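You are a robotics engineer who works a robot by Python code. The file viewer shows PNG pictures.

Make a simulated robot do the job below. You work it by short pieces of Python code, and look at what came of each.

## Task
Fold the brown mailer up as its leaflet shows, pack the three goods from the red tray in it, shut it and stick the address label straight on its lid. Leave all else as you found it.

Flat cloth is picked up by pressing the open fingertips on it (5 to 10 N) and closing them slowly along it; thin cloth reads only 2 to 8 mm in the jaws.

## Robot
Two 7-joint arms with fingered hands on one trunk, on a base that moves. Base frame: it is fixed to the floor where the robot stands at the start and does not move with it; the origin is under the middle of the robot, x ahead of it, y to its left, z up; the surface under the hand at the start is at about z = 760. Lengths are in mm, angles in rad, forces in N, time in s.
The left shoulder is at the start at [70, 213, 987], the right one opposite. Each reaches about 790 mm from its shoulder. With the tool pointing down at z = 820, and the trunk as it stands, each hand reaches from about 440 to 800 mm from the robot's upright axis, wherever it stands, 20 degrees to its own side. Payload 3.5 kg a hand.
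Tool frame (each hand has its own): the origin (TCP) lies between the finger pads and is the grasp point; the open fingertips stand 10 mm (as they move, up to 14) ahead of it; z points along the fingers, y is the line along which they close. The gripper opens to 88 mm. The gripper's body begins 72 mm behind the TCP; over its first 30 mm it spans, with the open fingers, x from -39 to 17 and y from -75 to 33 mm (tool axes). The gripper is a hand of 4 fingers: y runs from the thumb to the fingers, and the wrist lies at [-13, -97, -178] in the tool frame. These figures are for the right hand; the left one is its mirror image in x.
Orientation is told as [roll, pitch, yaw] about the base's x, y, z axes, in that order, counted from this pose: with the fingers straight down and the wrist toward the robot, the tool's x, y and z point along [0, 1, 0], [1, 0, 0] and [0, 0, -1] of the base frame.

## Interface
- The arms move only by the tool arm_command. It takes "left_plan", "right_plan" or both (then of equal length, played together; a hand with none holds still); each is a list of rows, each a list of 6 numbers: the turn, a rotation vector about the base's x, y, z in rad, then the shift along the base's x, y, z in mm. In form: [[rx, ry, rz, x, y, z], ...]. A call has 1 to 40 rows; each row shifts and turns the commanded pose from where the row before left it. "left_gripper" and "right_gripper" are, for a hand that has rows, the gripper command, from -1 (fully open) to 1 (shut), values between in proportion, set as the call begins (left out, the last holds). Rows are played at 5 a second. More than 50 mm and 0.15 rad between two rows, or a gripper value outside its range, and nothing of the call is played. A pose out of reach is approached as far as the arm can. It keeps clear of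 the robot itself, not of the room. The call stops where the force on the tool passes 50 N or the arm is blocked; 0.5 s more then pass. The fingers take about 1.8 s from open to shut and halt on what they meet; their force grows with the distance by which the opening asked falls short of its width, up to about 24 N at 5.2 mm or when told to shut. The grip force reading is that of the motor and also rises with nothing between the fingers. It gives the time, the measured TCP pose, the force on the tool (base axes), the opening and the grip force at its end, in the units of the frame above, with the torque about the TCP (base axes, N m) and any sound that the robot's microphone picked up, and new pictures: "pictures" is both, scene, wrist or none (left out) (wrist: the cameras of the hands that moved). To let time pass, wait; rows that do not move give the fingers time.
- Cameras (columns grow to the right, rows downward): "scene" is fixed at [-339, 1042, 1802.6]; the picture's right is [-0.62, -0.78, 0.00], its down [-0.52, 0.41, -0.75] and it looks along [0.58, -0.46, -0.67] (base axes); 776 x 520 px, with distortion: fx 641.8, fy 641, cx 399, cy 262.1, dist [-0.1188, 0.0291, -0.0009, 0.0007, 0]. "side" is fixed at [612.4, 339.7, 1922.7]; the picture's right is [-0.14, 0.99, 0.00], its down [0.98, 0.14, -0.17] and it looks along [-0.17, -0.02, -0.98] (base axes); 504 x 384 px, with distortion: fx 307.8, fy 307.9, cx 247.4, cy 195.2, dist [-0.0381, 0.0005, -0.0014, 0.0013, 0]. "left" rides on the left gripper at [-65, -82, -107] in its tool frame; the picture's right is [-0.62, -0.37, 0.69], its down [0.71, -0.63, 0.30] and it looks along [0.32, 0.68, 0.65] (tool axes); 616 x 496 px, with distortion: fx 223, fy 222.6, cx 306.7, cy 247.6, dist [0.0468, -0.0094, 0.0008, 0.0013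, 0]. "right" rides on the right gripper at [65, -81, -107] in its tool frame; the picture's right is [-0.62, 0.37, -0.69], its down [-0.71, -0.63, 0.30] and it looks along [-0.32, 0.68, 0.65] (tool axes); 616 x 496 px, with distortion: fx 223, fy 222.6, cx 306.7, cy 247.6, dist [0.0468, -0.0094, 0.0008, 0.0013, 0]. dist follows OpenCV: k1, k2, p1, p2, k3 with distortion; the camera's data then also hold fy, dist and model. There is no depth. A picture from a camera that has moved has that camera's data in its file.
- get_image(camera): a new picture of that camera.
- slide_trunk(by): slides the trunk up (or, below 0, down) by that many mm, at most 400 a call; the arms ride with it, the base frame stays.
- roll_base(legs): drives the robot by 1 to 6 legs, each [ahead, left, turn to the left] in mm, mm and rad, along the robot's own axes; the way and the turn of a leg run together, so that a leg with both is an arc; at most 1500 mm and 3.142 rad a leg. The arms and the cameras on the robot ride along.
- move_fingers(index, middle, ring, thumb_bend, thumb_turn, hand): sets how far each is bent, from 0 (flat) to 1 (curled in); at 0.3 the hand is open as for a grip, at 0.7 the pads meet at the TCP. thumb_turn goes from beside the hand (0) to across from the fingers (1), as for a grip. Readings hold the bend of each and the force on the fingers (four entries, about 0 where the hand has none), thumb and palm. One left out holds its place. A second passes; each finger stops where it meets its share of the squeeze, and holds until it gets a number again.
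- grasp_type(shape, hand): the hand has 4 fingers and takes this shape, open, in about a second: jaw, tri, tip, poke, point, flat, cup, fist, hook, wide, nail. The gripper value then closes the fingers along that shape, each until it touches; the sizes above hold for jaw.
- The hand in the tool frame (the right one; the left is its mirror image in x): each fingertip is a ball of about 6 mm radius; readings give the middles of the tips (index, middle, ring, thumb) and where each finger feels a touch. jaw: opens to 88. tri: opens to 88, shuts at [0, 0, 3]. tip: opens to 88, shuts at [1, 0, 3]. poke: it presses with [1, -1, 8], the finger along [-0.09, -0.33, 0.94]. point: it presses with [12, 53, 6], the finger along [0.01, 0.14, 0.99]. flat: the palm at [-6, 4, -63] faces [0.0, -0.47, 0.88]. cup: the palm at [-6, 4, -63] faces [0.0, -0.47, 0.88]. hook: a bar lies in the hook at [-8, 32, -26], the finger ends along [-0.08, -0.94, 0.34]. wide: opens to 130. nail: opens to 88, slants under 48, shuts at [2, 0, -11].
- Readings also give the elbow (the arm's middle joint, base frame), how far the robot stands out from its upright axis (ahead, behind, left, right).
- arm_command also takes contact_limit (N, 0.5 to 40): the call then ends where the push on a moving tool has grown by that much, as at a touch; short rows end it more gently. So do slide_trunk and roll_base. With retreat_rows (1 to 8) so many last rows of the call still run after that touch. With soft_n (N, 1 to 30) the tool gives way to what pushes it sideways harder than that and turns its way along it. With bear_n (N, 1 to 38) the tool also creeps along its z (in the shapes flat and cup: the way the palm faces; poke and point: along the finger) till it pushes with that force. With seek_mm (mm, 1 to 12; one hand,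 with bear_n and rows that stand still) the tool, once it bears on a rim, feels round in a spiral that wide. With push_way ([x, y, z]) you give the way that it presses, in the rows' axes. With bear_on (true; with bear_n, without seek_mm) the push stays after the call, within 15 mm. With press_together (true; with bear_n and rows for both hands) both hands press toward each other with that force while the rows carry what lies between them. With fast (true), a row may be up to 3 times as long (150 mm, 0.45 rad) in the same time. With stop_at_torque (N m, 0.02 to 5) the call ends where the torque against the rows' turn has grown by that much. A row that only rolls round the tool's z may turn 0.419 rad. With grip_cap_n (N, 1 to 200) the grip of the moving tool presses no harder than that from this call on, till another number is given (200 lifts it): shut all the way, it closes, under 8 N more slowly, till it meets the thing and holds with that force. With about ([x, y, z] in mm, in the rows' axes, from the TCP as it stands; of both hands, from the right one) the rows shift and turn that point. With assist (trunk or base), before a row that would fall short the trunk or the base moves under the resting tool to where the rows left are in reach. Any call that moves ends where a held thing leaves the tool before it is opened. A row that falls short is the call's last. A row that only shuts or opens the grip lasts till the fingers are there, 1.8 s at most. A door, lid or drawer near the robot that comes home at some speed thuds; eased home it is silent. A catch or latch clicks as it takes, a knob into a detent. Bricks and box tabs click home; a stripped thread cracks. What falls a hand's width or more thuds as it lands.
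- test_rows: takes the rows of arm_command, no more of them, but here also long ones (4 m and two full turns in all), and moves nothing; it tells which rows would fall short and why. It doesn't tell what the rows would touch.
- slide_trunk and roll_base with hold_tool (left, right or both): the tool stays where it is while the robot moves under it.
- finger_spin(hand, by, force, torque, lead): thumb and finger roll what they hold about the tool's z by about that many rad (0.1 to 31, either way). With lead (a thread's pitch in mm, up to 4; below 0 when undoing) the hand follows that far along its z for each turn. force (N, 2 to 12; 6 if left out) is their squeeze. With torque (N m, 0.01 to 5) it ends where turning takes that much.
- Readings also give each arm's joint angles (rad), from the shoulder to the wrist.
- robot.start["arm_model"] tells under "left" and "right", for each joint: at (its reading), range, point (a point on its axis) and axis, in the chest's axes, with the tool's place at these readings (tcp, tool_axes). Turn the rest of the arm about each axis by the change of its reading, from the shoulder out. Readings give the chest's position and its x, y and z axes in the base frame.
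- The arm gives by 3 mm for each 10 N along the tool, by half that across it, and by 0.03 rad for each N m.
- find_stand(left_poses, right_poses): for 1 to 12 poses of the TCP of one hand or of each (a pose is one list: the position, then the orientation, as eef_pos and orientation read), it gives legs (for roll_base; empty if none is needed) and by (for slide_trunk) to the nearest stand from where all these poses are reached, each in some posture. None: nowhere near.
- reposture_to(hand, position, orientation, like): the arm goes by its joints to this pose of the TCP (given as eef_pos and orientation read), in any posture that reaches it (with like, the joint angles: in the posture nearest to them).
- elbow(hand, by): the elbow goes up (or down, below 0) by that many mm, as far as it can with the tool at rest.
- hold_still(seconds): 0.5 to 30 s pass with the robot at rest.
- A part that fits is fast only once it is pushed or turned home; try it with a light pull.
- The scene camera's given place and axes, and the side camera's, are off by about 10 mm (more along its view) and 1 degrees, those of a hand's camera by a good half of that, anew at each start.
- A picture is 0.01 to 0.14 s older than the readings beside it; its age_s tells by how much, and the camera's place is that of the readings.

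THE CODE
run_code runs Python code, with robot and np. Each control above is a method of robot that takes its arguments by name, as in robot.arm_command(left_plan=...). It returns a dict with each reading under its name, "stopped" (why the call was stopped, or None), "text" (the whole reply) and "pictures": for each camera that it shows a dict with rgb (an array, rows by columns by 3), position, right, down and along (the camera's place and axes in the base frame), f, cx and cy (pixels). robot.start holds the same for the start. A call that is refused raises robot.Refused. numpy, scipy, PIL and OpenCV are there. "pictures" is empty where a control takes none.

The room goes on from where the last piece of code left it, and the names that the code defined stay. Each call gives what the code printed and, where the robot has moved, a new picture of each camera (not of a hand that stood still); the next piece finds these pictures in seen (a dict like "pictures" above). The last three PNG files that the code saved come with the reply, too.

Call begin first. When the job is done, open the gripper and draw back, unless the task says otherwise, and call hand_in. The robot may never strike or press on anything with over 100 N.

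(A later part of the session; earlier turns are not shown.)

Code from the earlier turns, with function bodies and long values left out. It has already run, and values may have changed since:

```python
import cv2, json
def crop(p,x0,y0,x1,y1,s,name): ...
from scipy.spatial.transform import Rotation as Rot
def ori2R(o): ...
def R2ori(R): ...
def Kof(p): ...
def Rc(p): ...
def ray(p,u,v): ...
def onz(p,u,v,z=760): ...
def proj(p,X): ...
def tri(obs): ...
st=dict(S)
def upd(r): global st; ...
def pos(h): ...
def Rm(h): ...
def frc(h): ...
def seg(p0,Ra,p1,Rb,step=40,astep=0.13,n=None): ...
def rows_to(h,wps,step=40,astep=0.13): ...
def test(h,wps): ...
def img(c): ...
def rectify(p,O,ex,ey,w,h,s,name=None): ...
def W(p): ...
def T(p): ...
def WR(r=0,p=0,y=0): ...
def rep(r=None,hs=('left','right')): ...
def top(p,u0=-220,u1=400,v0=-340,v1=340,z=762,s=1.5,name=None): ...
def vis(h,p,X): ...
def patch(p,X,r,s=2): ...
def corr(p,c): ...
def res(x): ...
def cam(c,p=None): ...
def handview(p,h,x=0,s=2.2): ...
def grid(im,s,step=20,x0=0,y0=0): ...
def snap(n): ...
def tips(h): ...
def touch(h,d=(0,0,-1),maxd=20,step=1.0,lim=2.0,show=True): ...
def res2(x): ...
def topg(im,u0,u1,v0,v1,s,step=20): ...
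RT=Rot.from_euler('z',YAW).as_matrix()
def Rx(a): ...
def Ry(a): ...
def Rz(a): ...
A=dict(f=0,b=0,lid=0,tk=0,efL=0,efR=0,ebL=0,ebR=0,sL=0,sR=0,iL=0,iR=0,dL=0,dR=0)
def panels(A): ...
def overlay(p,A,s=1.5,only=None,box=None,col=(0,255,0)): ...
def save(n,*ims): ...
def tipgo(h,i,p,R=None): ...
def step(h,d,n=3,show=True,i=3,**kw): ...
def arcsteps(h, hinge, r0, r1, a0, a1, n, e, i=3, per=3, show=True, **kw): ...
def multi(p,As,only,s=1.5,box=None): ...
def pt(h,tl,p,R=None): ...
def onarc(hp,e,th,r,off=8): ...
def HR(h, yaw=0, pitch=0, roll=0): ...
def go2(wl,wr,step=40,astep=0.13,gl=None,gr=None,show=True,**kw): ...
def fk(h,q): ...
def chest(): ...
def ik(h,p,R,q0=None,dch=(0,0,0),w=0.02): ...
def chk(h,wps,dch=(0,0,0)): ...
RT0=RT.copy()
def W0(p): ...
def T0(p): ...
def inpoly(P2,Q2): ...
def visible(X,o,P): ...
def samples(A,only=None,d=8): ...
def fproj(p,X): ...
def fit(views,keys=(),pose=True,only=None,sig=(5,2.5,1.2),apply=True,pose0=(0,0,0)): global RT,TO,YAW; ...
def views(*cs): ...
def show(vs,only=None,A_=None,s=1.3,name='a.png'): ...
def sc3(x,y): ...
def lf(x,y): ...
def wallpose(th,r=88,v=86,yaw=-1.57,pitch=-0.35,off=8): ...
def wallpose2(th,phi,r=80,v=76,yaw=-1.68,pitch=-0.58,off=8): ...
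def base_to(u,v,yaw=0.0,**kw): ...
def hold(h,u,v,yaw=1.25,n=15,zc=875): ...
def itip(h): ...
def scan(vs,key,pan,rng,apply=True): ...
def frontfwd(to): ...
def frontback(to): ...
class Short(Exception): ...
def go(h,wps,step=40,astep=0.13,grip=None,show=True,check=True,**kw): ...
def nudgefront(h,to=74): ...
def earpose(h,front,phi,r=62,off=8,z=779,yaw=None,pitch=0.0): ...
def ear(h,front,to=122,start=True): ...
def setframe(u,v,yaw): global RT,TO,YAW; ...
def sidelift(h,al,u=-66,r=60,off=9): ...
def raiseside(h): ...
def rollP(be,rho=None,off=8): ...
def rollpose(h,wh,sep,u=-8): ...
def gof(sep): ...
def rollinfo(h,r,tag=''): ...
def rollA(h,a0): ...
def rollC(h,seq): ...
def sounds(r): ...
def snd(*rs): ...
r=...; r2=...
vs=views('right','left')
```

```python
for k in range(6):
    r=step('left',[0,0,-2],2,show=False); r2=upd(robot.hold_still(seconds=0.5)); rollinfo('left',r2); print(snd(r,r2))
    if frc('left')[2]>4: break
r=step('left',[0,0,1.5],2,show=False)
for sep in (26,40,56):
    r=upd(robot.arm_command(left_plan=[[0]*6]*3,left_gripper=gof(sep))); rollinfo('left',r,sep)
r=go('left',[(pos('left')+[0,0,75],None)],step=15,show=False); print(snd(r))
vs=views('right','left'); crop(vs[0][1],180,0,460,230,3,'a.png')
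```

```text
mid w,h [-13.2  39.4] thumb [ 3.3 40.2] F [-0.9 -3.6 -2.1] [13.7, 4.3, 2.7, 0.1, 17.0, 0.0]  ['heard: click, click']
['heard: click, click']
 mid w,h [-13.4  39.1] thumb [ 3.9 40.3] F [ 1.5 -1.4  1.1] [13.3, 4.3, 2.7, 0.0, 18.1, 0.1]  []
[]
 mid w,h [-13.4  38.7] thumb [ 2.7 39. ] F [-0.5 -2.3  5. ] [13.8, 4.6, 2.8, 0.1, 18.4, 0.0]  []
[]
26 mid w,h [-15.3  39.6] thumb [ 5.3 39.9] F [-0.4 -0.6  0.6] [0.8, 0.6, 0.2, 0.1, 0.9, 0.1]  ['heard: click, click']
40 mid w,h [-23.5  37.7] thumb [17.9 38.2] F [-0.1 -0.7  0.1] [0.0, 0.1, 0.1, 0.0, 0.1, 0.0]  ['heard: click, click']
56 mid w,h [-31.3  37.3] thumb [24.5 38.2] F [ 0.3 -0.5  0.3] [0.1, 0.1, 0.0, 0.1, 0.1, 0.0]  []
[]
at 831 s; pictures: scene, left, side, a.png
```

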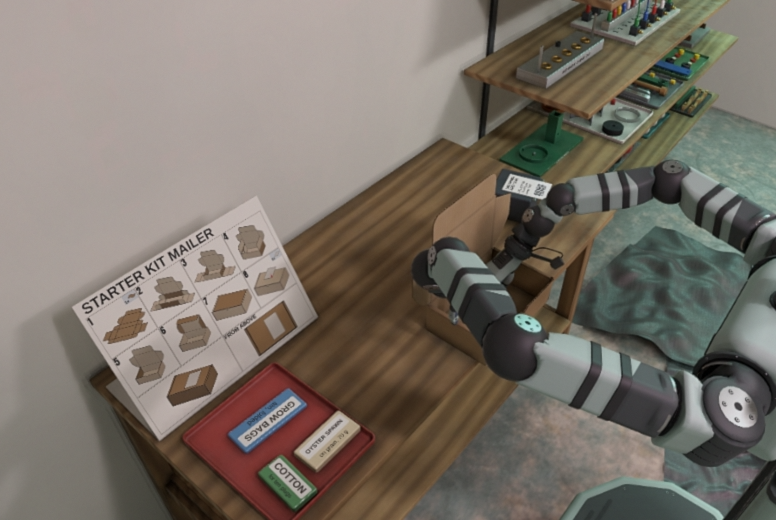

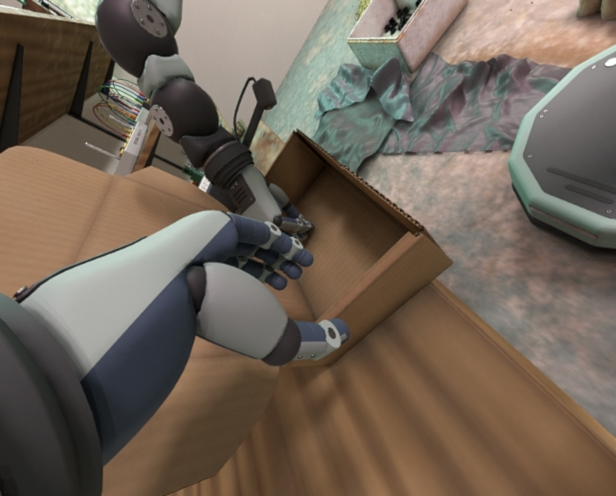

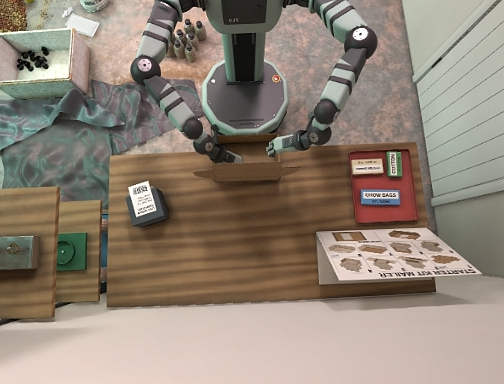

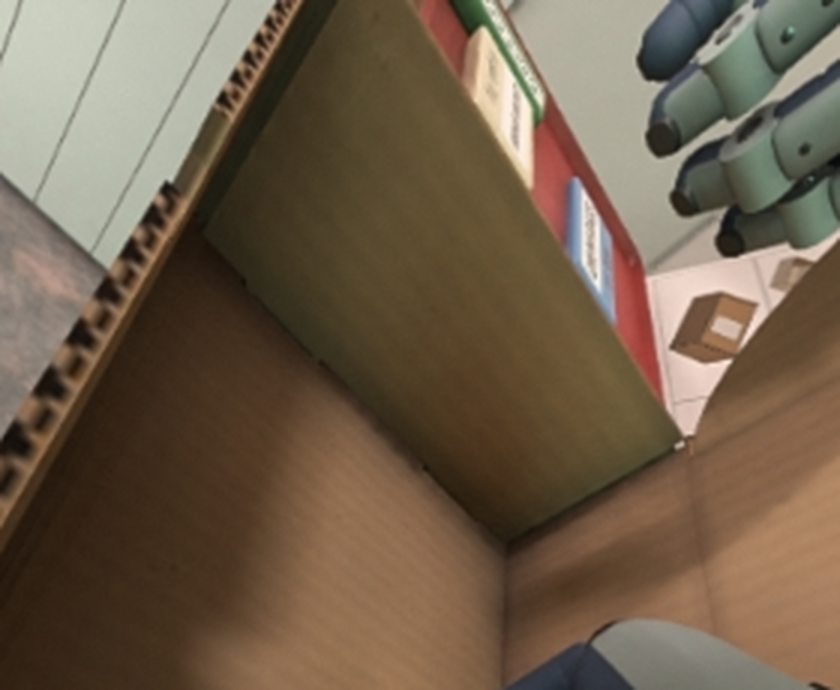

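```python
A.update(sL=90,iL=180,efL=90,ebL=90,b=89,lid=1)
BODY=['base','f','sL','sR','brL','brR','b']
go('left',[(W([-10,240,900]),WR(0,0.0,-0.9))],step=25,show=False)
vs=views('left','scene'); fit(vs,['f','b','lid'],sig=(4,2.5,1.2))
for k in range(3):
    r=upd(robot.arm_command(right_plan=[[0,0,0,*(RT@[4,0,0])]]*(3 if k==0 else 7),contact_limit=10)); print(T(pos('right')),RT.T@frc('right'),r['stopped'],snd(r))
    vs=views('left','scene','right'); fit(vs,[],pose0=(T(pos('right'))[0]-16,0,0))
    if T(pos('right'))[0]>24: break
show(vs,s=1.0)
```

```text
fit du,dv 0.5 -0.2 dyaw 0.002 {'f': 88.6, 'b': 86.9, 'lid': 2.4} score 0.34
box in table frame [-161.9  -12.5] -0.013
[ 23.8 -46.3 771.1] [-5.7  0.8 17.1] None []
fit du,dv 0.5 -0.5 dyaw 0.004 {} score 0.37
box in table frame [-161.4  -13. ] -0.009
[ 51.3 -46.4 770.6] [-2.9  0.8 15.8] None []
fit du,dv 13.9 2.5 dyaw -0.021 {} score 0.37
box in table frame [-147.5  -10.6] -0.03
at 835 s; pictures: scene, right, left, side, a.png
```

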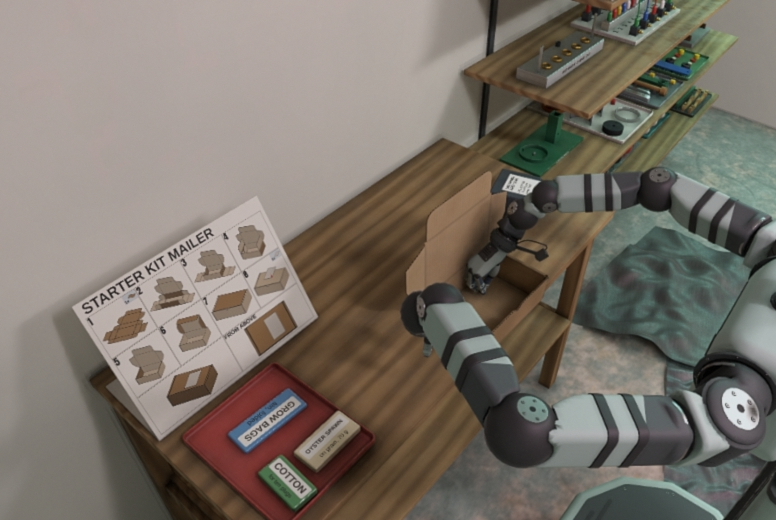

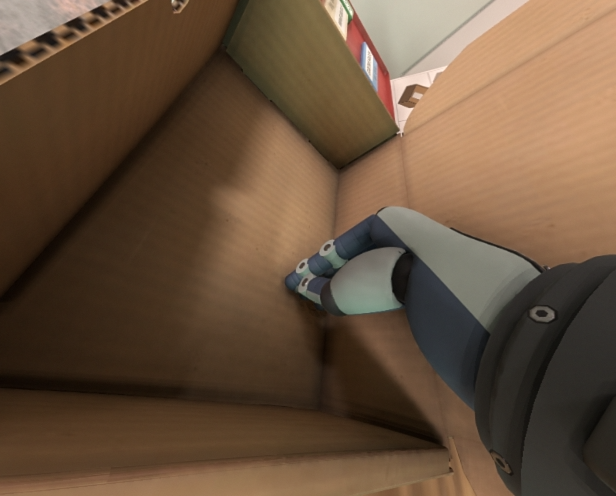

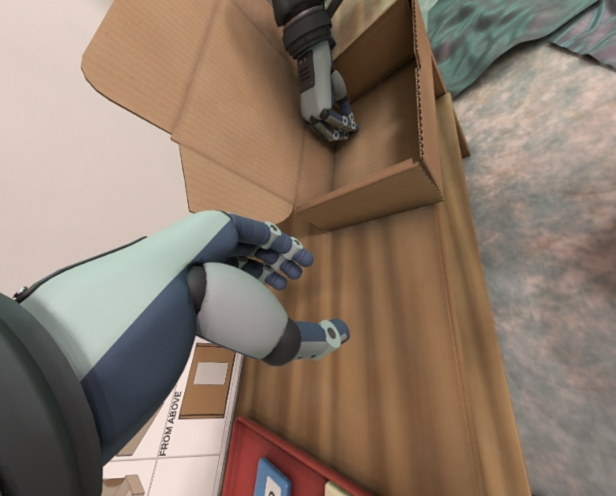

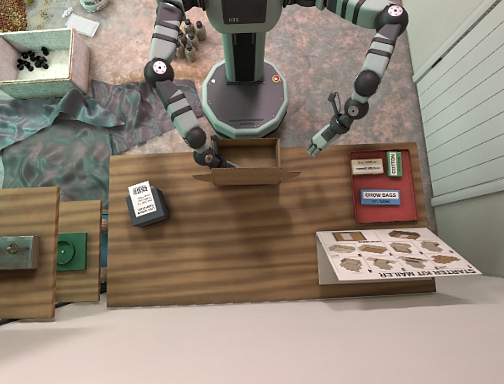

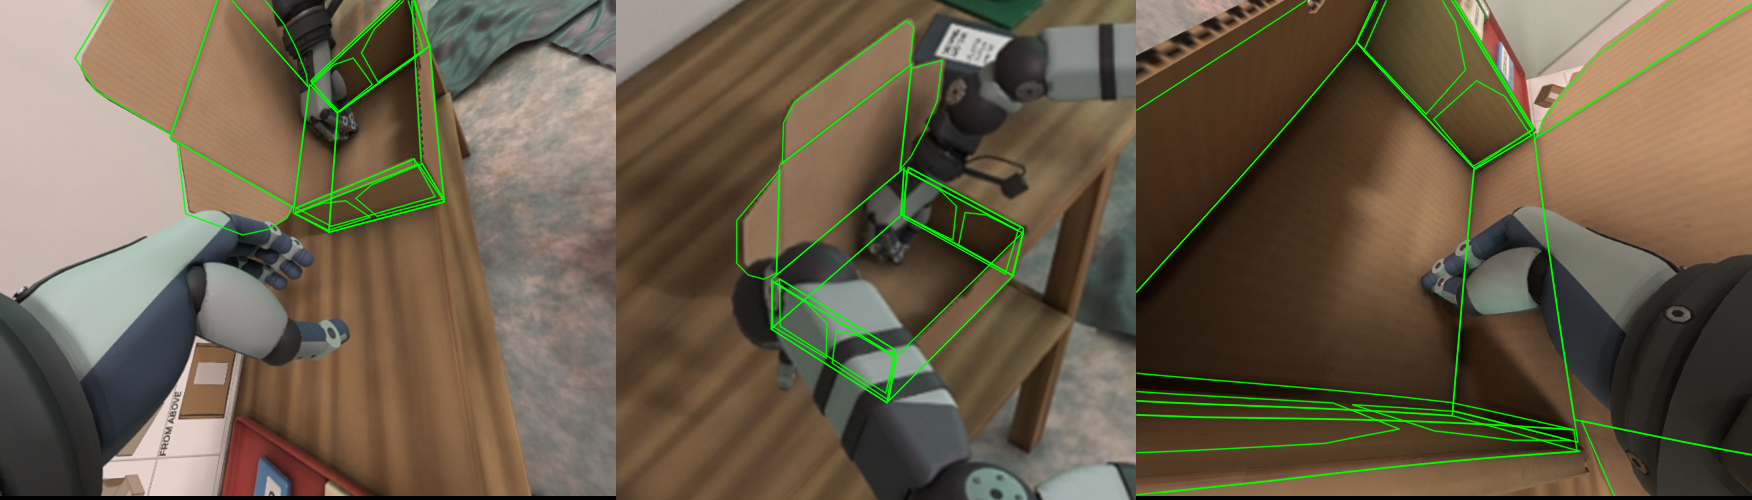

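```python
go('right',[(pos('right')+RT@[-10,0,15],None),(W([0,-45,885]),None),(W([-40,-200,900]),WR(0,0,0.9))],step=20,show=False)
go('left',[(W([-8,119,870]),WR(0,0,-1.57))],step=25,show=False)
go('left',[(W([-8,119,812]),None)],step=12,contact_limit=4,show=False)
r=upd(robot.arm_command(left_plan=[[0]*6]*8,left_gripper=gof(15),grip_cap_n=7)); rollinfo('left',r)
r=go('left',[(pos('left')+RT0@[66,8,1],Rot.from_euler('z',0.03).as_matrix()@Rm('left'))],step=6,contact_limit=6); print(snd(r))
r=upd(robot.arm_command(left_plan=[[0]*6]*5,left_gripper=gof(56))); print(snd(r))
go('left',[(pos('left')+[0,0,70],None),(W([20,250,900]),WR(0,0,-0.7))],step=25,show=False)
vs=views('left','scene','right'); fit(vs,[],pose0=(66,8,0.03*150)); fit(vs,['f','b','lid'],sig=(2.5,1.2)); show(vs,s=1.0)
```

```text
mid w,h [-12.3  45. ] thumb [ 6.6 47.3] F [ 0.1  0.5 -1. ] [2.5, 1.0, 1.4, 0.1, 4.7, 0.0]  []
left pT [ 59.6 128.3 811.5] oT [0.002, 0.002, -1.543] FT [-0.8 -0.1 -0.7] w 9.2 ff [2.6, 1.0, 1.3, 0.0, 5.1, 0.0]
[]
[]
fit du,dv 68.3 9.8 dyaw 0.005 {} score 0.48
box in table frame [-78.8  -2.9] -0.026
fit du,dv 1.3 0.3 dyaw 0.001 {'f': 84.9, 'b': 88.3, 'lid': 1.4} score 0.48
box in table frame [-77.6  -2.7] -0.025
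at 858 s; pictures: scene, right, left, side, a.png
```

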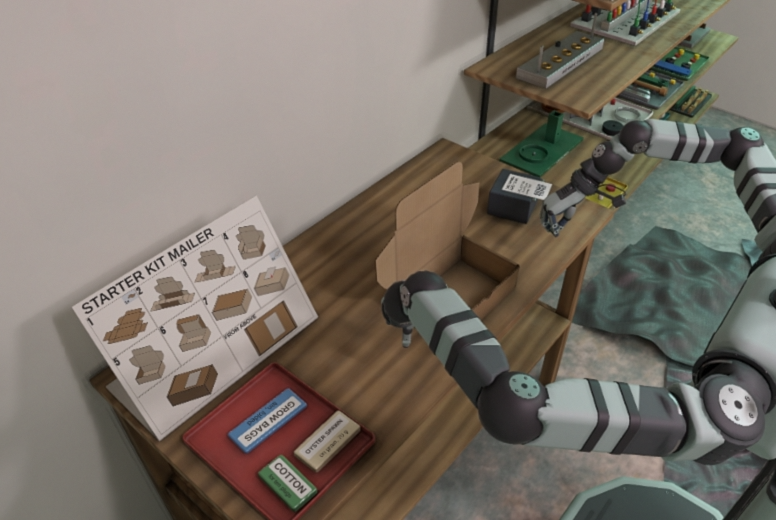

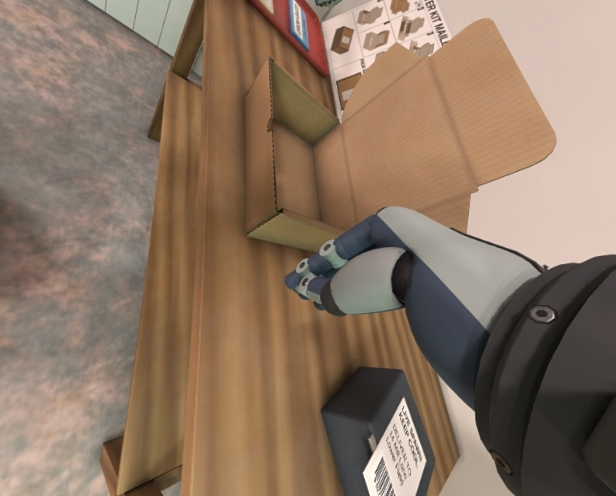

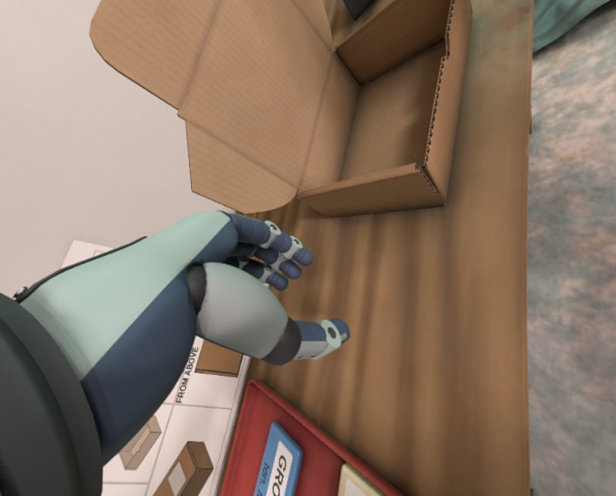

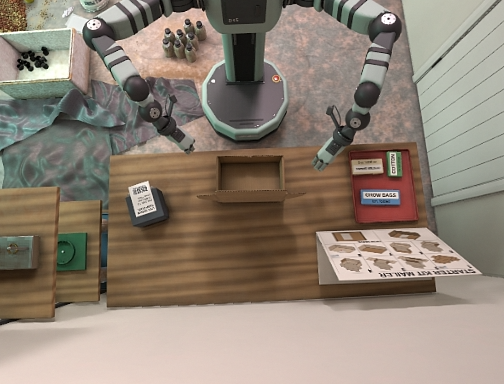

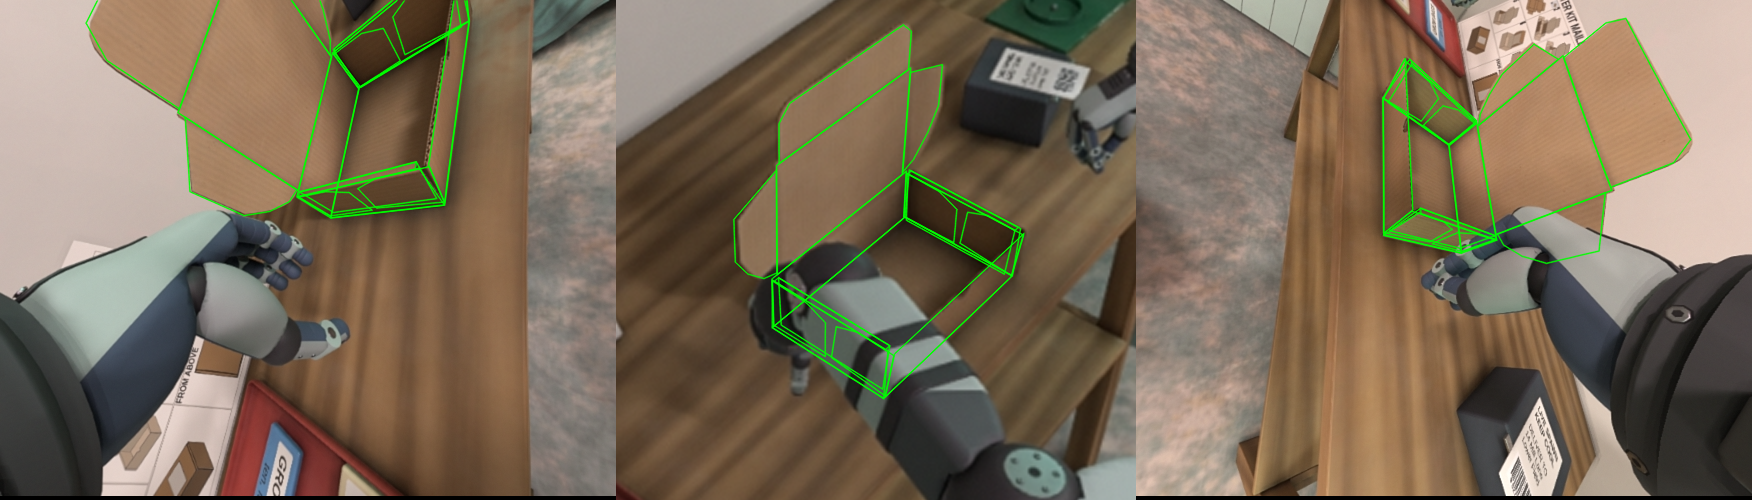

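```python
go('right',[(W([-170,-380,940]),WR(0,0,0.7))],show=False)
go('left',[(W([-120,300,930]),WR(0,0,-0.4))],grip=-1,show=False)
base_to(-530,130,0.025)
def WR0(r=0,p=0,y=0): return RT0@ori2R([r,p,y])
GV=[]
for p,o in (([-40,560,930],(0,0.3,0.9)),([-10,620,900],(0,0.25,0.3))):
    go('left',[(W0(p),WR0(*o))],show=False); upd(robot.hold_still(seconds=0.6)); GV.append(cam('left'))
save('a.png',*[cv2.resize(g['rgb'][:,250:],None,fx=2,fy=2,interpolation=cv2.INTER_CUBIC) for g in GV])
```

```text
base [-534.7  132.2    0. ] 0.021 None
at 872 s; pictures: scene, right, left, side, a.png
```

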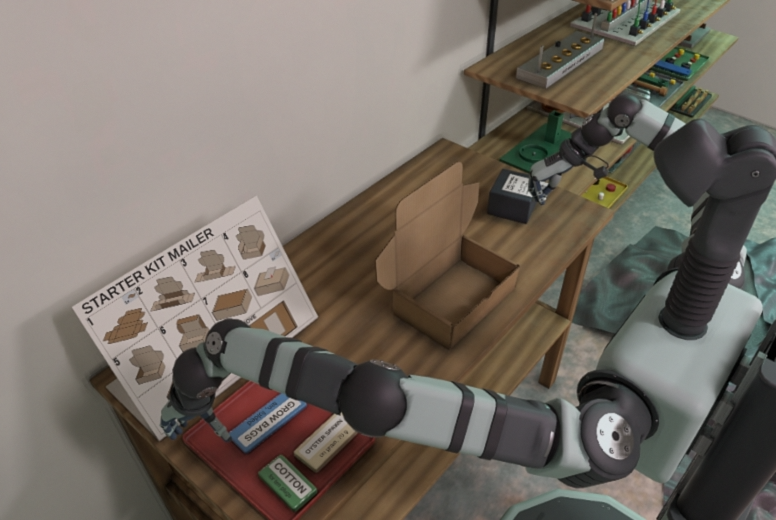

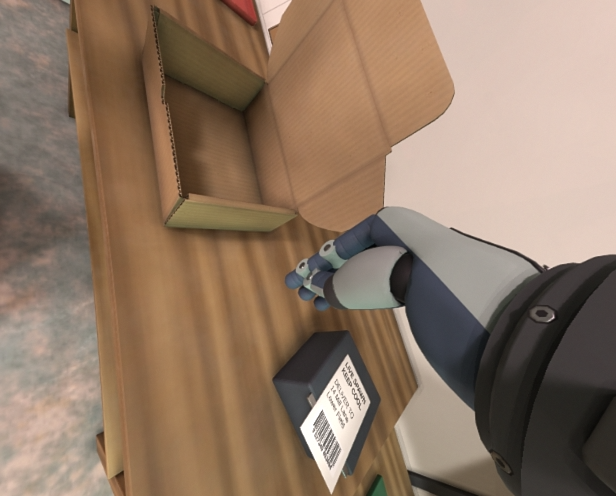

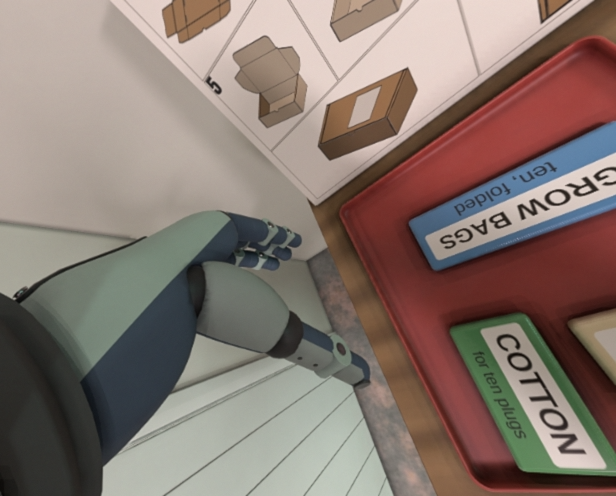

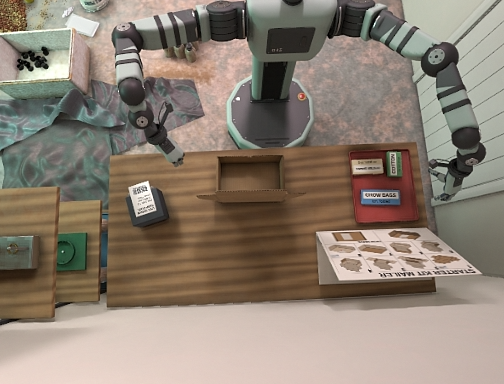

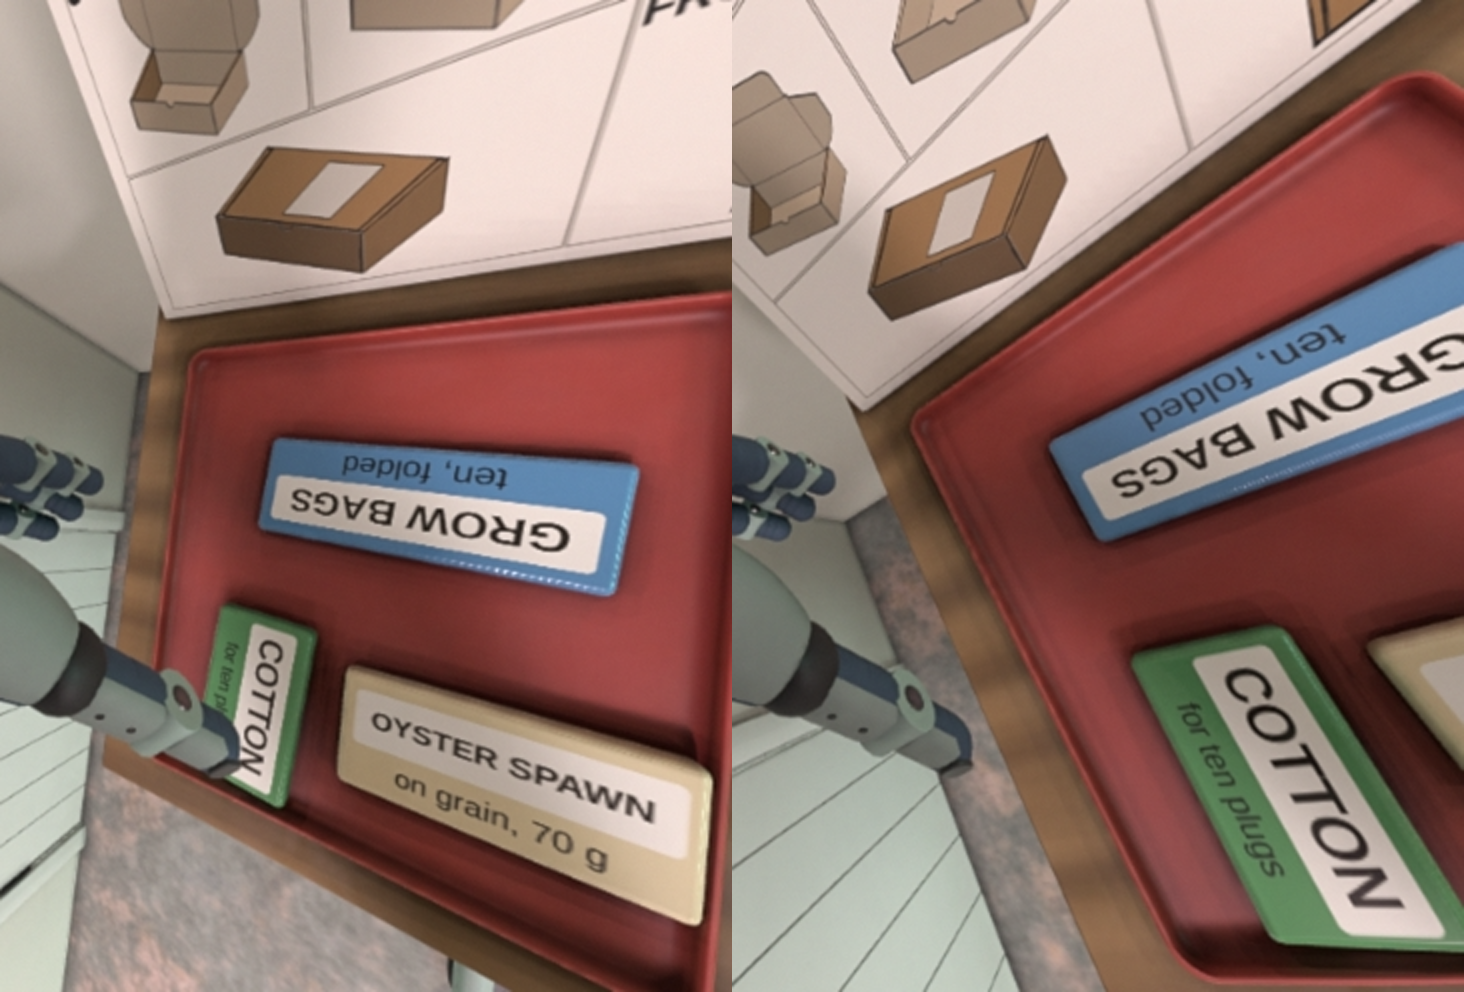

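```python
go('left',[(W0([-60,470,940]),WR0(0,0.35,1.0))],show=False); upd(robot.hold_still(seconds=0.6)); GV.append(cam('left'))
def top0(p,u0,u1,v0,v1,z,s): return rectify(p,W0([u1,v1,z]),-RT0[:,1],-RT0[:,0],v1-v0,u1-u0,s)
def sweep(vs,u0,u1,v0,v1,zs):
    out=[]
    for z in zs:
        g=[cv2.GaussianBlur(cv2.cvtColor(top0(p,u0,u1,v0,v1,z,1.5),cv2.COLOR_RGB2GRAY).astype('f4'),(0,0),1.2) for p in vs]
        out.append(np.mean([np.corrcoef(g[i].ravel(),g[j].ravel())[0,1] for i in range(len(g)) for j in range(i)]))
    i=int(np.argmax(out)); return zs[i],out[i]
zs=np.arange(765,820,1.0)
zb=sweep(GV,-20,20,460,540,zs); zo=sweep([GV[0],GV[2]],-140,-100,400,480,zs); zc=sweep([GV[1],GV[2]],-150,-90,535,575,zs); print(zb,zo,zc)
ims=[topg(top0(GV[2],-60,70,390,600,zb[0],2.6),-60,70,390,600,2.6,10*2),topg(top0(GV[2],-190,-60,370,520,zo[0],2.6),-190,-60,370,520,2.6),topg(top0(GV[1],-190,-60,490,640,zc[0],2.6),-190,-60,490,640,2.6)]
save('a.png',*ims)
```

```text
(np.float64(770.0), np.float64(0.8163113545519093)) (np.float64(775.0), np.float64(0.85284601588259)) (np.float64(773.0), np.float64(0.9167382944838549))
at 876 s; pictures: scene, left, side, a.png
```

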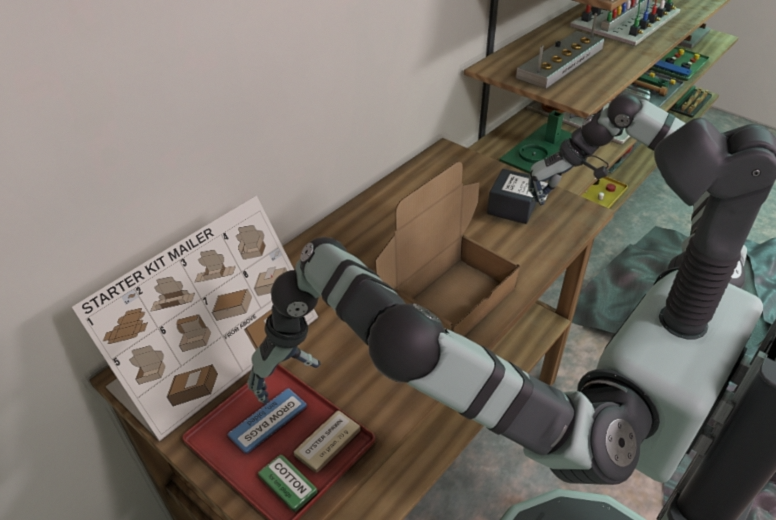

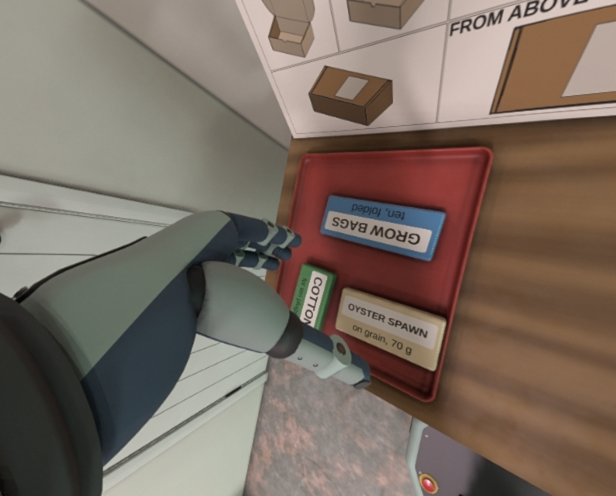

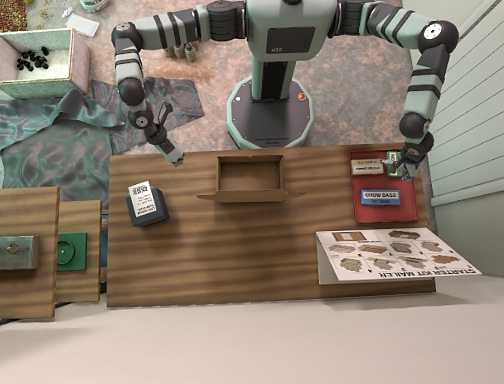

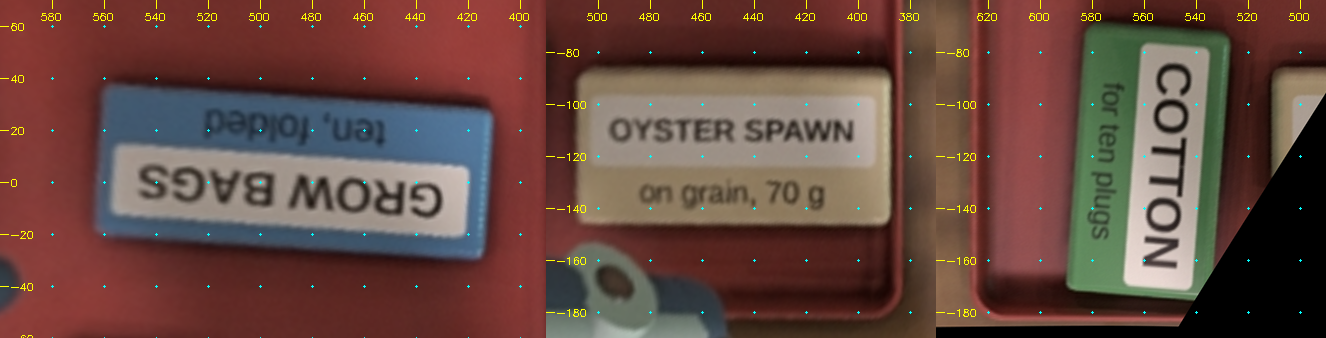

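```python
scn=cam('scene')
zb=sweep([GV[2],scn],-25,25,440,540,zs); zo=sweep([GV[2],scn],-140,-95,410,490,zs); zc=sweep([GV[1],scn],-160,-85,535,580,zs); print(zb,zo,zc)
crop(scn,215,375,385,520,5,'b.png')
ims=[topg(top0(GV[2],-60,70,390,600,zb[0],2.6),-60,70,390,600,2.6,10*2),topg(top0(GV[2],-190,-60,370,520,zo[0],2.6),-190,-60,370,520,2.6),topg(top0(GV[1],-190,-60,490,640,zc[0],2.6),-190,-60,490,640,2.6)]
save('a.png',*ims)
```

```text
(np.float64(772.0), np.float64(0.8961035668735826)) (np.float64(779.0), np.float64(0.8527829964375033)) (np.float64(780.0), np.float64(0.803125338000616))
at 878 s; pictures: b.png, a.png
```

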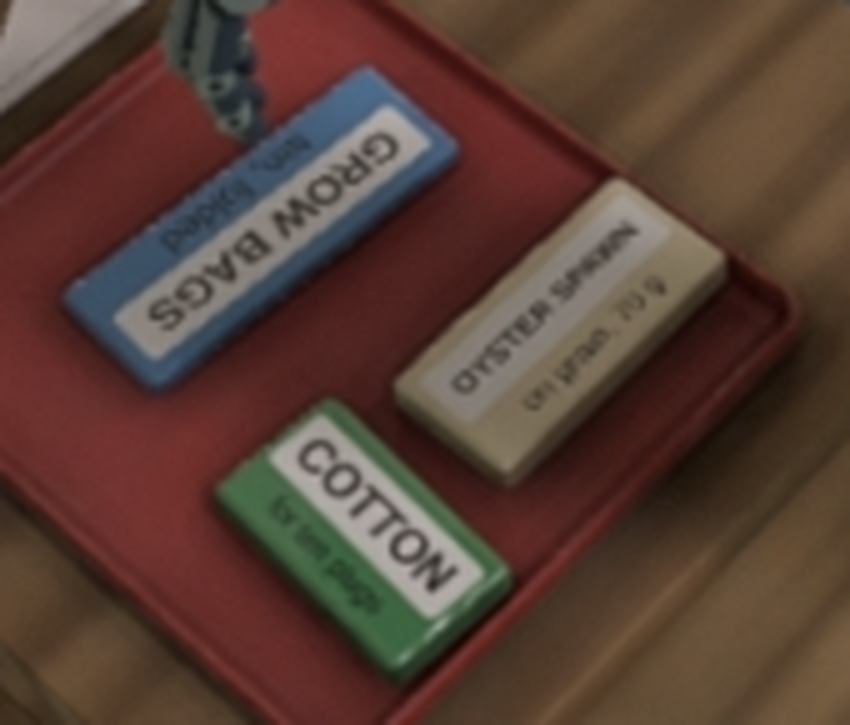

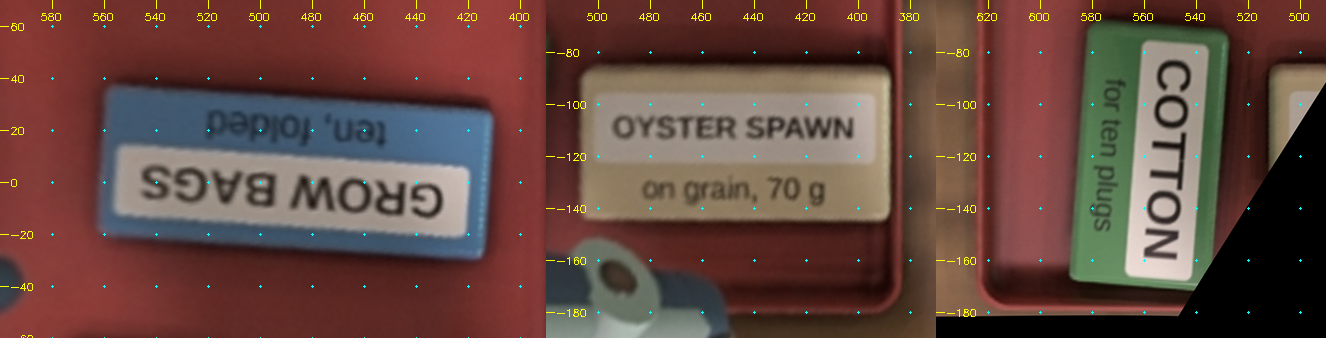

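```python
def pick(c,yaw,width,ztop,cap=9):
    R=WR0(0,0,yaw); p=W0([c[0],c[1],0])-R[:,0]*4; sep=width+12+14
    go('left',[(p+[0,0,ztop+70],R)],grip=gof(sep),show=False); upd(robot.hold_still(seconds=0.8))
    go('left',[(p+[0,0,ztop+16],R)],step=15,show=False); upd(robot.hold_still(seconds=0.4))
    e=p-pos('left'); e[2]=0
    r=upd(robot.arm_command(left_plan=[[0,0,0,*e]]))
    r=touch('left',maxd=ztop+16-769,step=1.2,lim=2.0,show=False); print('down',T0(pos('left')),r['stopped'] is not None,st['left_finger forces'],[T0(W(t)) for t in tips('left')])
    return r
def grab(width,cap=9):
    r=upd(robot.arm_command(left_plan=[[0,0,0,0,0,0.8]]+[[0]*6]*7,left_gripper=gof(width+12-12),grip_cap_n=cap)); print('grip',st['left_gripper_width'],st['left_finger forces'],frc('left'))
    r=upd(robot.arm_command(left_plan=[[0,0,0,0,0,4]]*3+[[0,0,0,0,0,8]]*3)); r=upd(robot.hold_still(seconds=0.6)); print('lift',st['left_gripper_width'],st['left_finger forces'],r['left_mean force'])
pick((-114.5,447),0,59,779)
if 770<pos('left')[2]<777: grab(59)
```

```text
Traceback (most recent call last):
  File "code83", line 13, in <module>
    pick((-114.5,447),0,59,779)
    ~~~~^^^^^^^^^^^^^^^^^^^^^^^
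  File "code83", line 5, in pick
    go('left',[(p+[0,0,ztop+16],R)],step=15,show=False); upd(robot.hold_still(seconds=0.4))
                                                             ~~~~~~~~~~~~~~~~^^^^^^^^^^^^^
Refused: 0.4 is not a number from 0.5 to 30
at 885 s; pictures: scene, left, side
```

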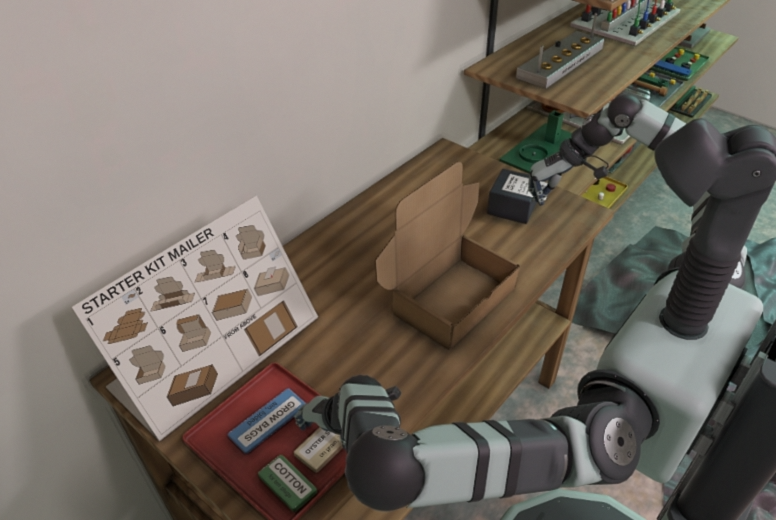

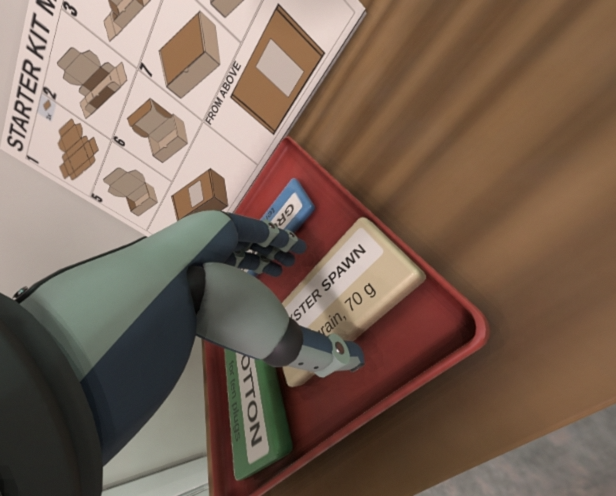

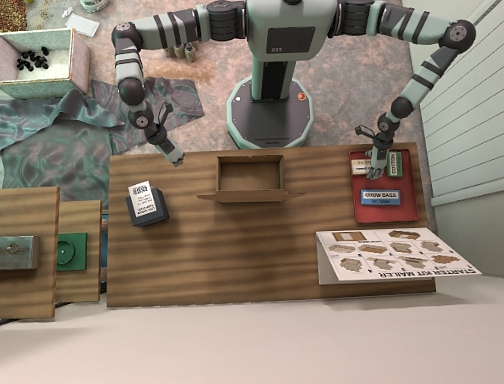

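```python
import inspect
def pick(c,yaw,width,ztop,cap=9,first=True):
    R=WR0(0,0,yaw); p=W0([c[0],c[1],0])-R[:,0]*4; sep=width+12+14
    if first: go('left',[(p+[0,0,ztop+70],R)],grip=gof(sep),show=False); upd(robot.hold_still(seconds=0.8))
    go('left',[(p+[0,0,ztop+16],R)],step=15,show=False); upd(robot.hold_still(seconds=0.5))
    e=p-pos('left'); e[2]=0
    r=upd(robot.arm_command(left_plan=[[0,0,0,*map(float,e)]]))
    r=touch('left',maxd=ztop+16-769,step=1.2,lim=2.0,show=False); print('down',T0(pos('left')),r['stopped'] is not None,st['left_finger forces'],[T0(W(t)) for t in tips('left')])
    return r
r=pick((-114.5,447),0,59,779,first=False)
print(frc('left'))
```

```text
down [-114.5  444.   773.4] True [0.0, 0.7, 0.0, 0.0, 0.1, 0.0] [array([-72.8, 438.7, 768.6]), array([-70.9, 453.1, 770.1]), array([-71.1, 467.3, 772.5]), array([-157.3,  443.9,  770.8])]
[ 0.3 -0.1  0.3]
at 894 s; pictures: scene, left, side
```

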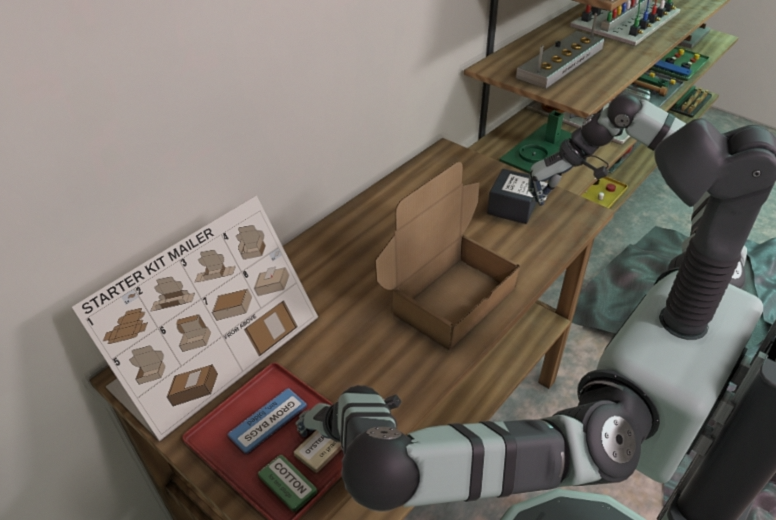

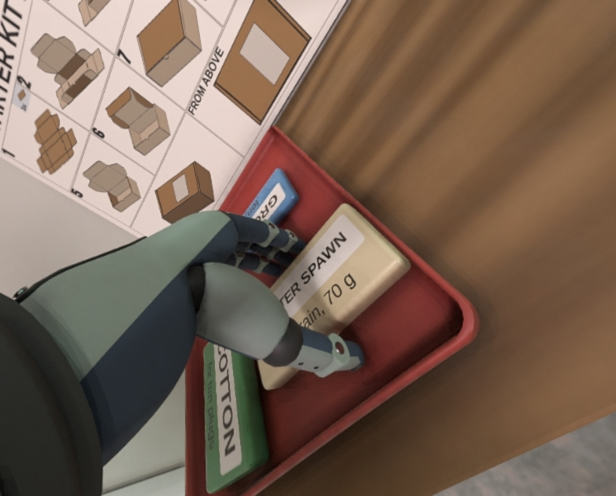

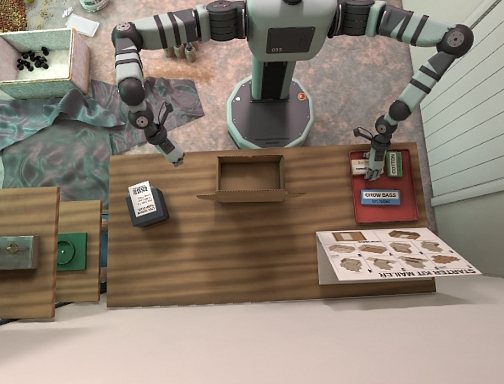

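```python
grab(59,cap=9); print(tips('left'), st['left_fingertips'])
```

```text
grip 55.0 [3.9, 3.2, 1.2, 0.0, 8.3, 0.1] [-0.1  0.7  0.6]
lift 55.0 [3.9, 3.2, 1.3, 0.0, 8.2, 0.0] [-0.37, -0.18, -0.6]
[[-13.6 441.8 805. ]
 [-14.3 456.  806.5]
 [-14.8 469.2 809.7]
 [-79.2 444.6 806.3]] [[-4.5, 33.2, 4.7], [9.7, 32.8, 3.2], [22.9, 32.6, 0.0], [-0.3, -32.3, 3.6]]
at 901 s; pictures: scene, left, side
```

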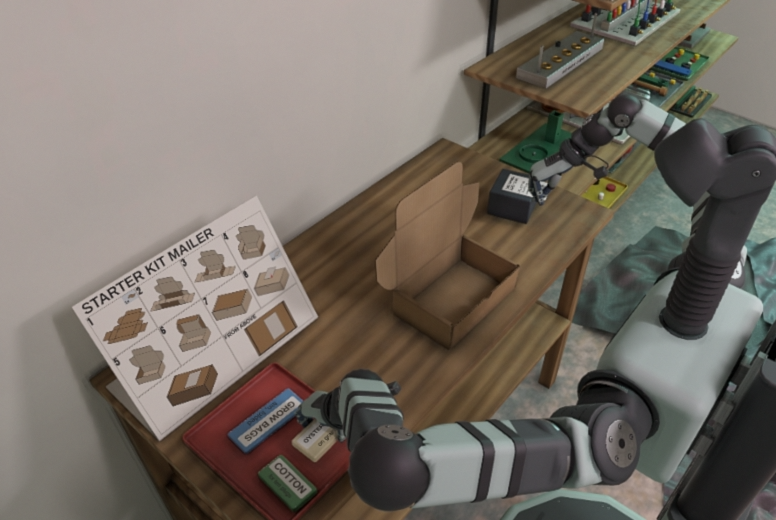

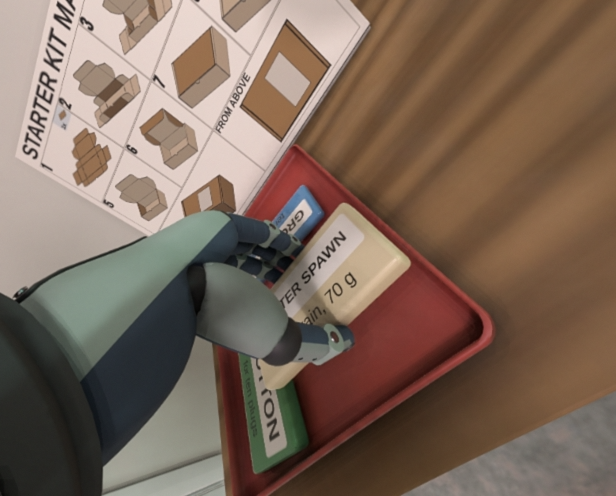

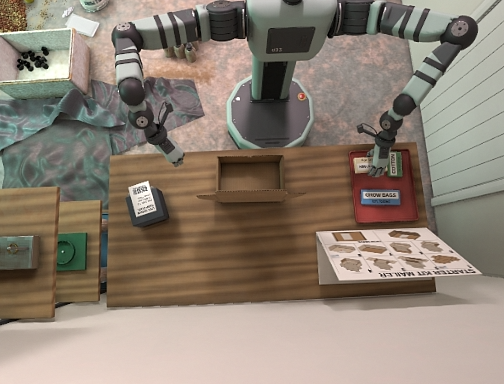

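```python
p=cam('left'); P=T0(pos('left')); print(P)
im=topg(top0(p,-180,-50,370,530,P[2]+5.6,4),-180,-50,370,530,4); 
R=WR(0,0,-1.57)
go('left',[(pos('left')+[0,0,90],None)],step=20,show=False)
go('left',[(W([-30,250,905]),WR(0,0,-0.8)),(W([-10,80,900]),R),(W([4,42,870]),R)],step=25,astep=0.1)
upd(robot.hold_still(seconds=0.6))
p=cam('left'); P=T(pos('left')); print(P, st['left_elbow'] if 'left_elbow' in st else None)
im2=topg(top(p,-110,110,-140,140,P[2]+5.6,3),-110,110,-140,140,3)
save('a.png',im,im2)
```

```text
[-113.4  444.   809.8]
left pT [  3.3  42.4 870.2] oT [0.003, -0.006, -1.566] FT [ 0.1 -0.  -0.7] w 54.5 ff [4.1, 3.2, 1.0, 0.0, 8.3, 0.0]
[  3.2  42.5 870.2] [128.3, 596.9, 1164.0]
at 911 s; pictures: scene, left, side, a.png
```

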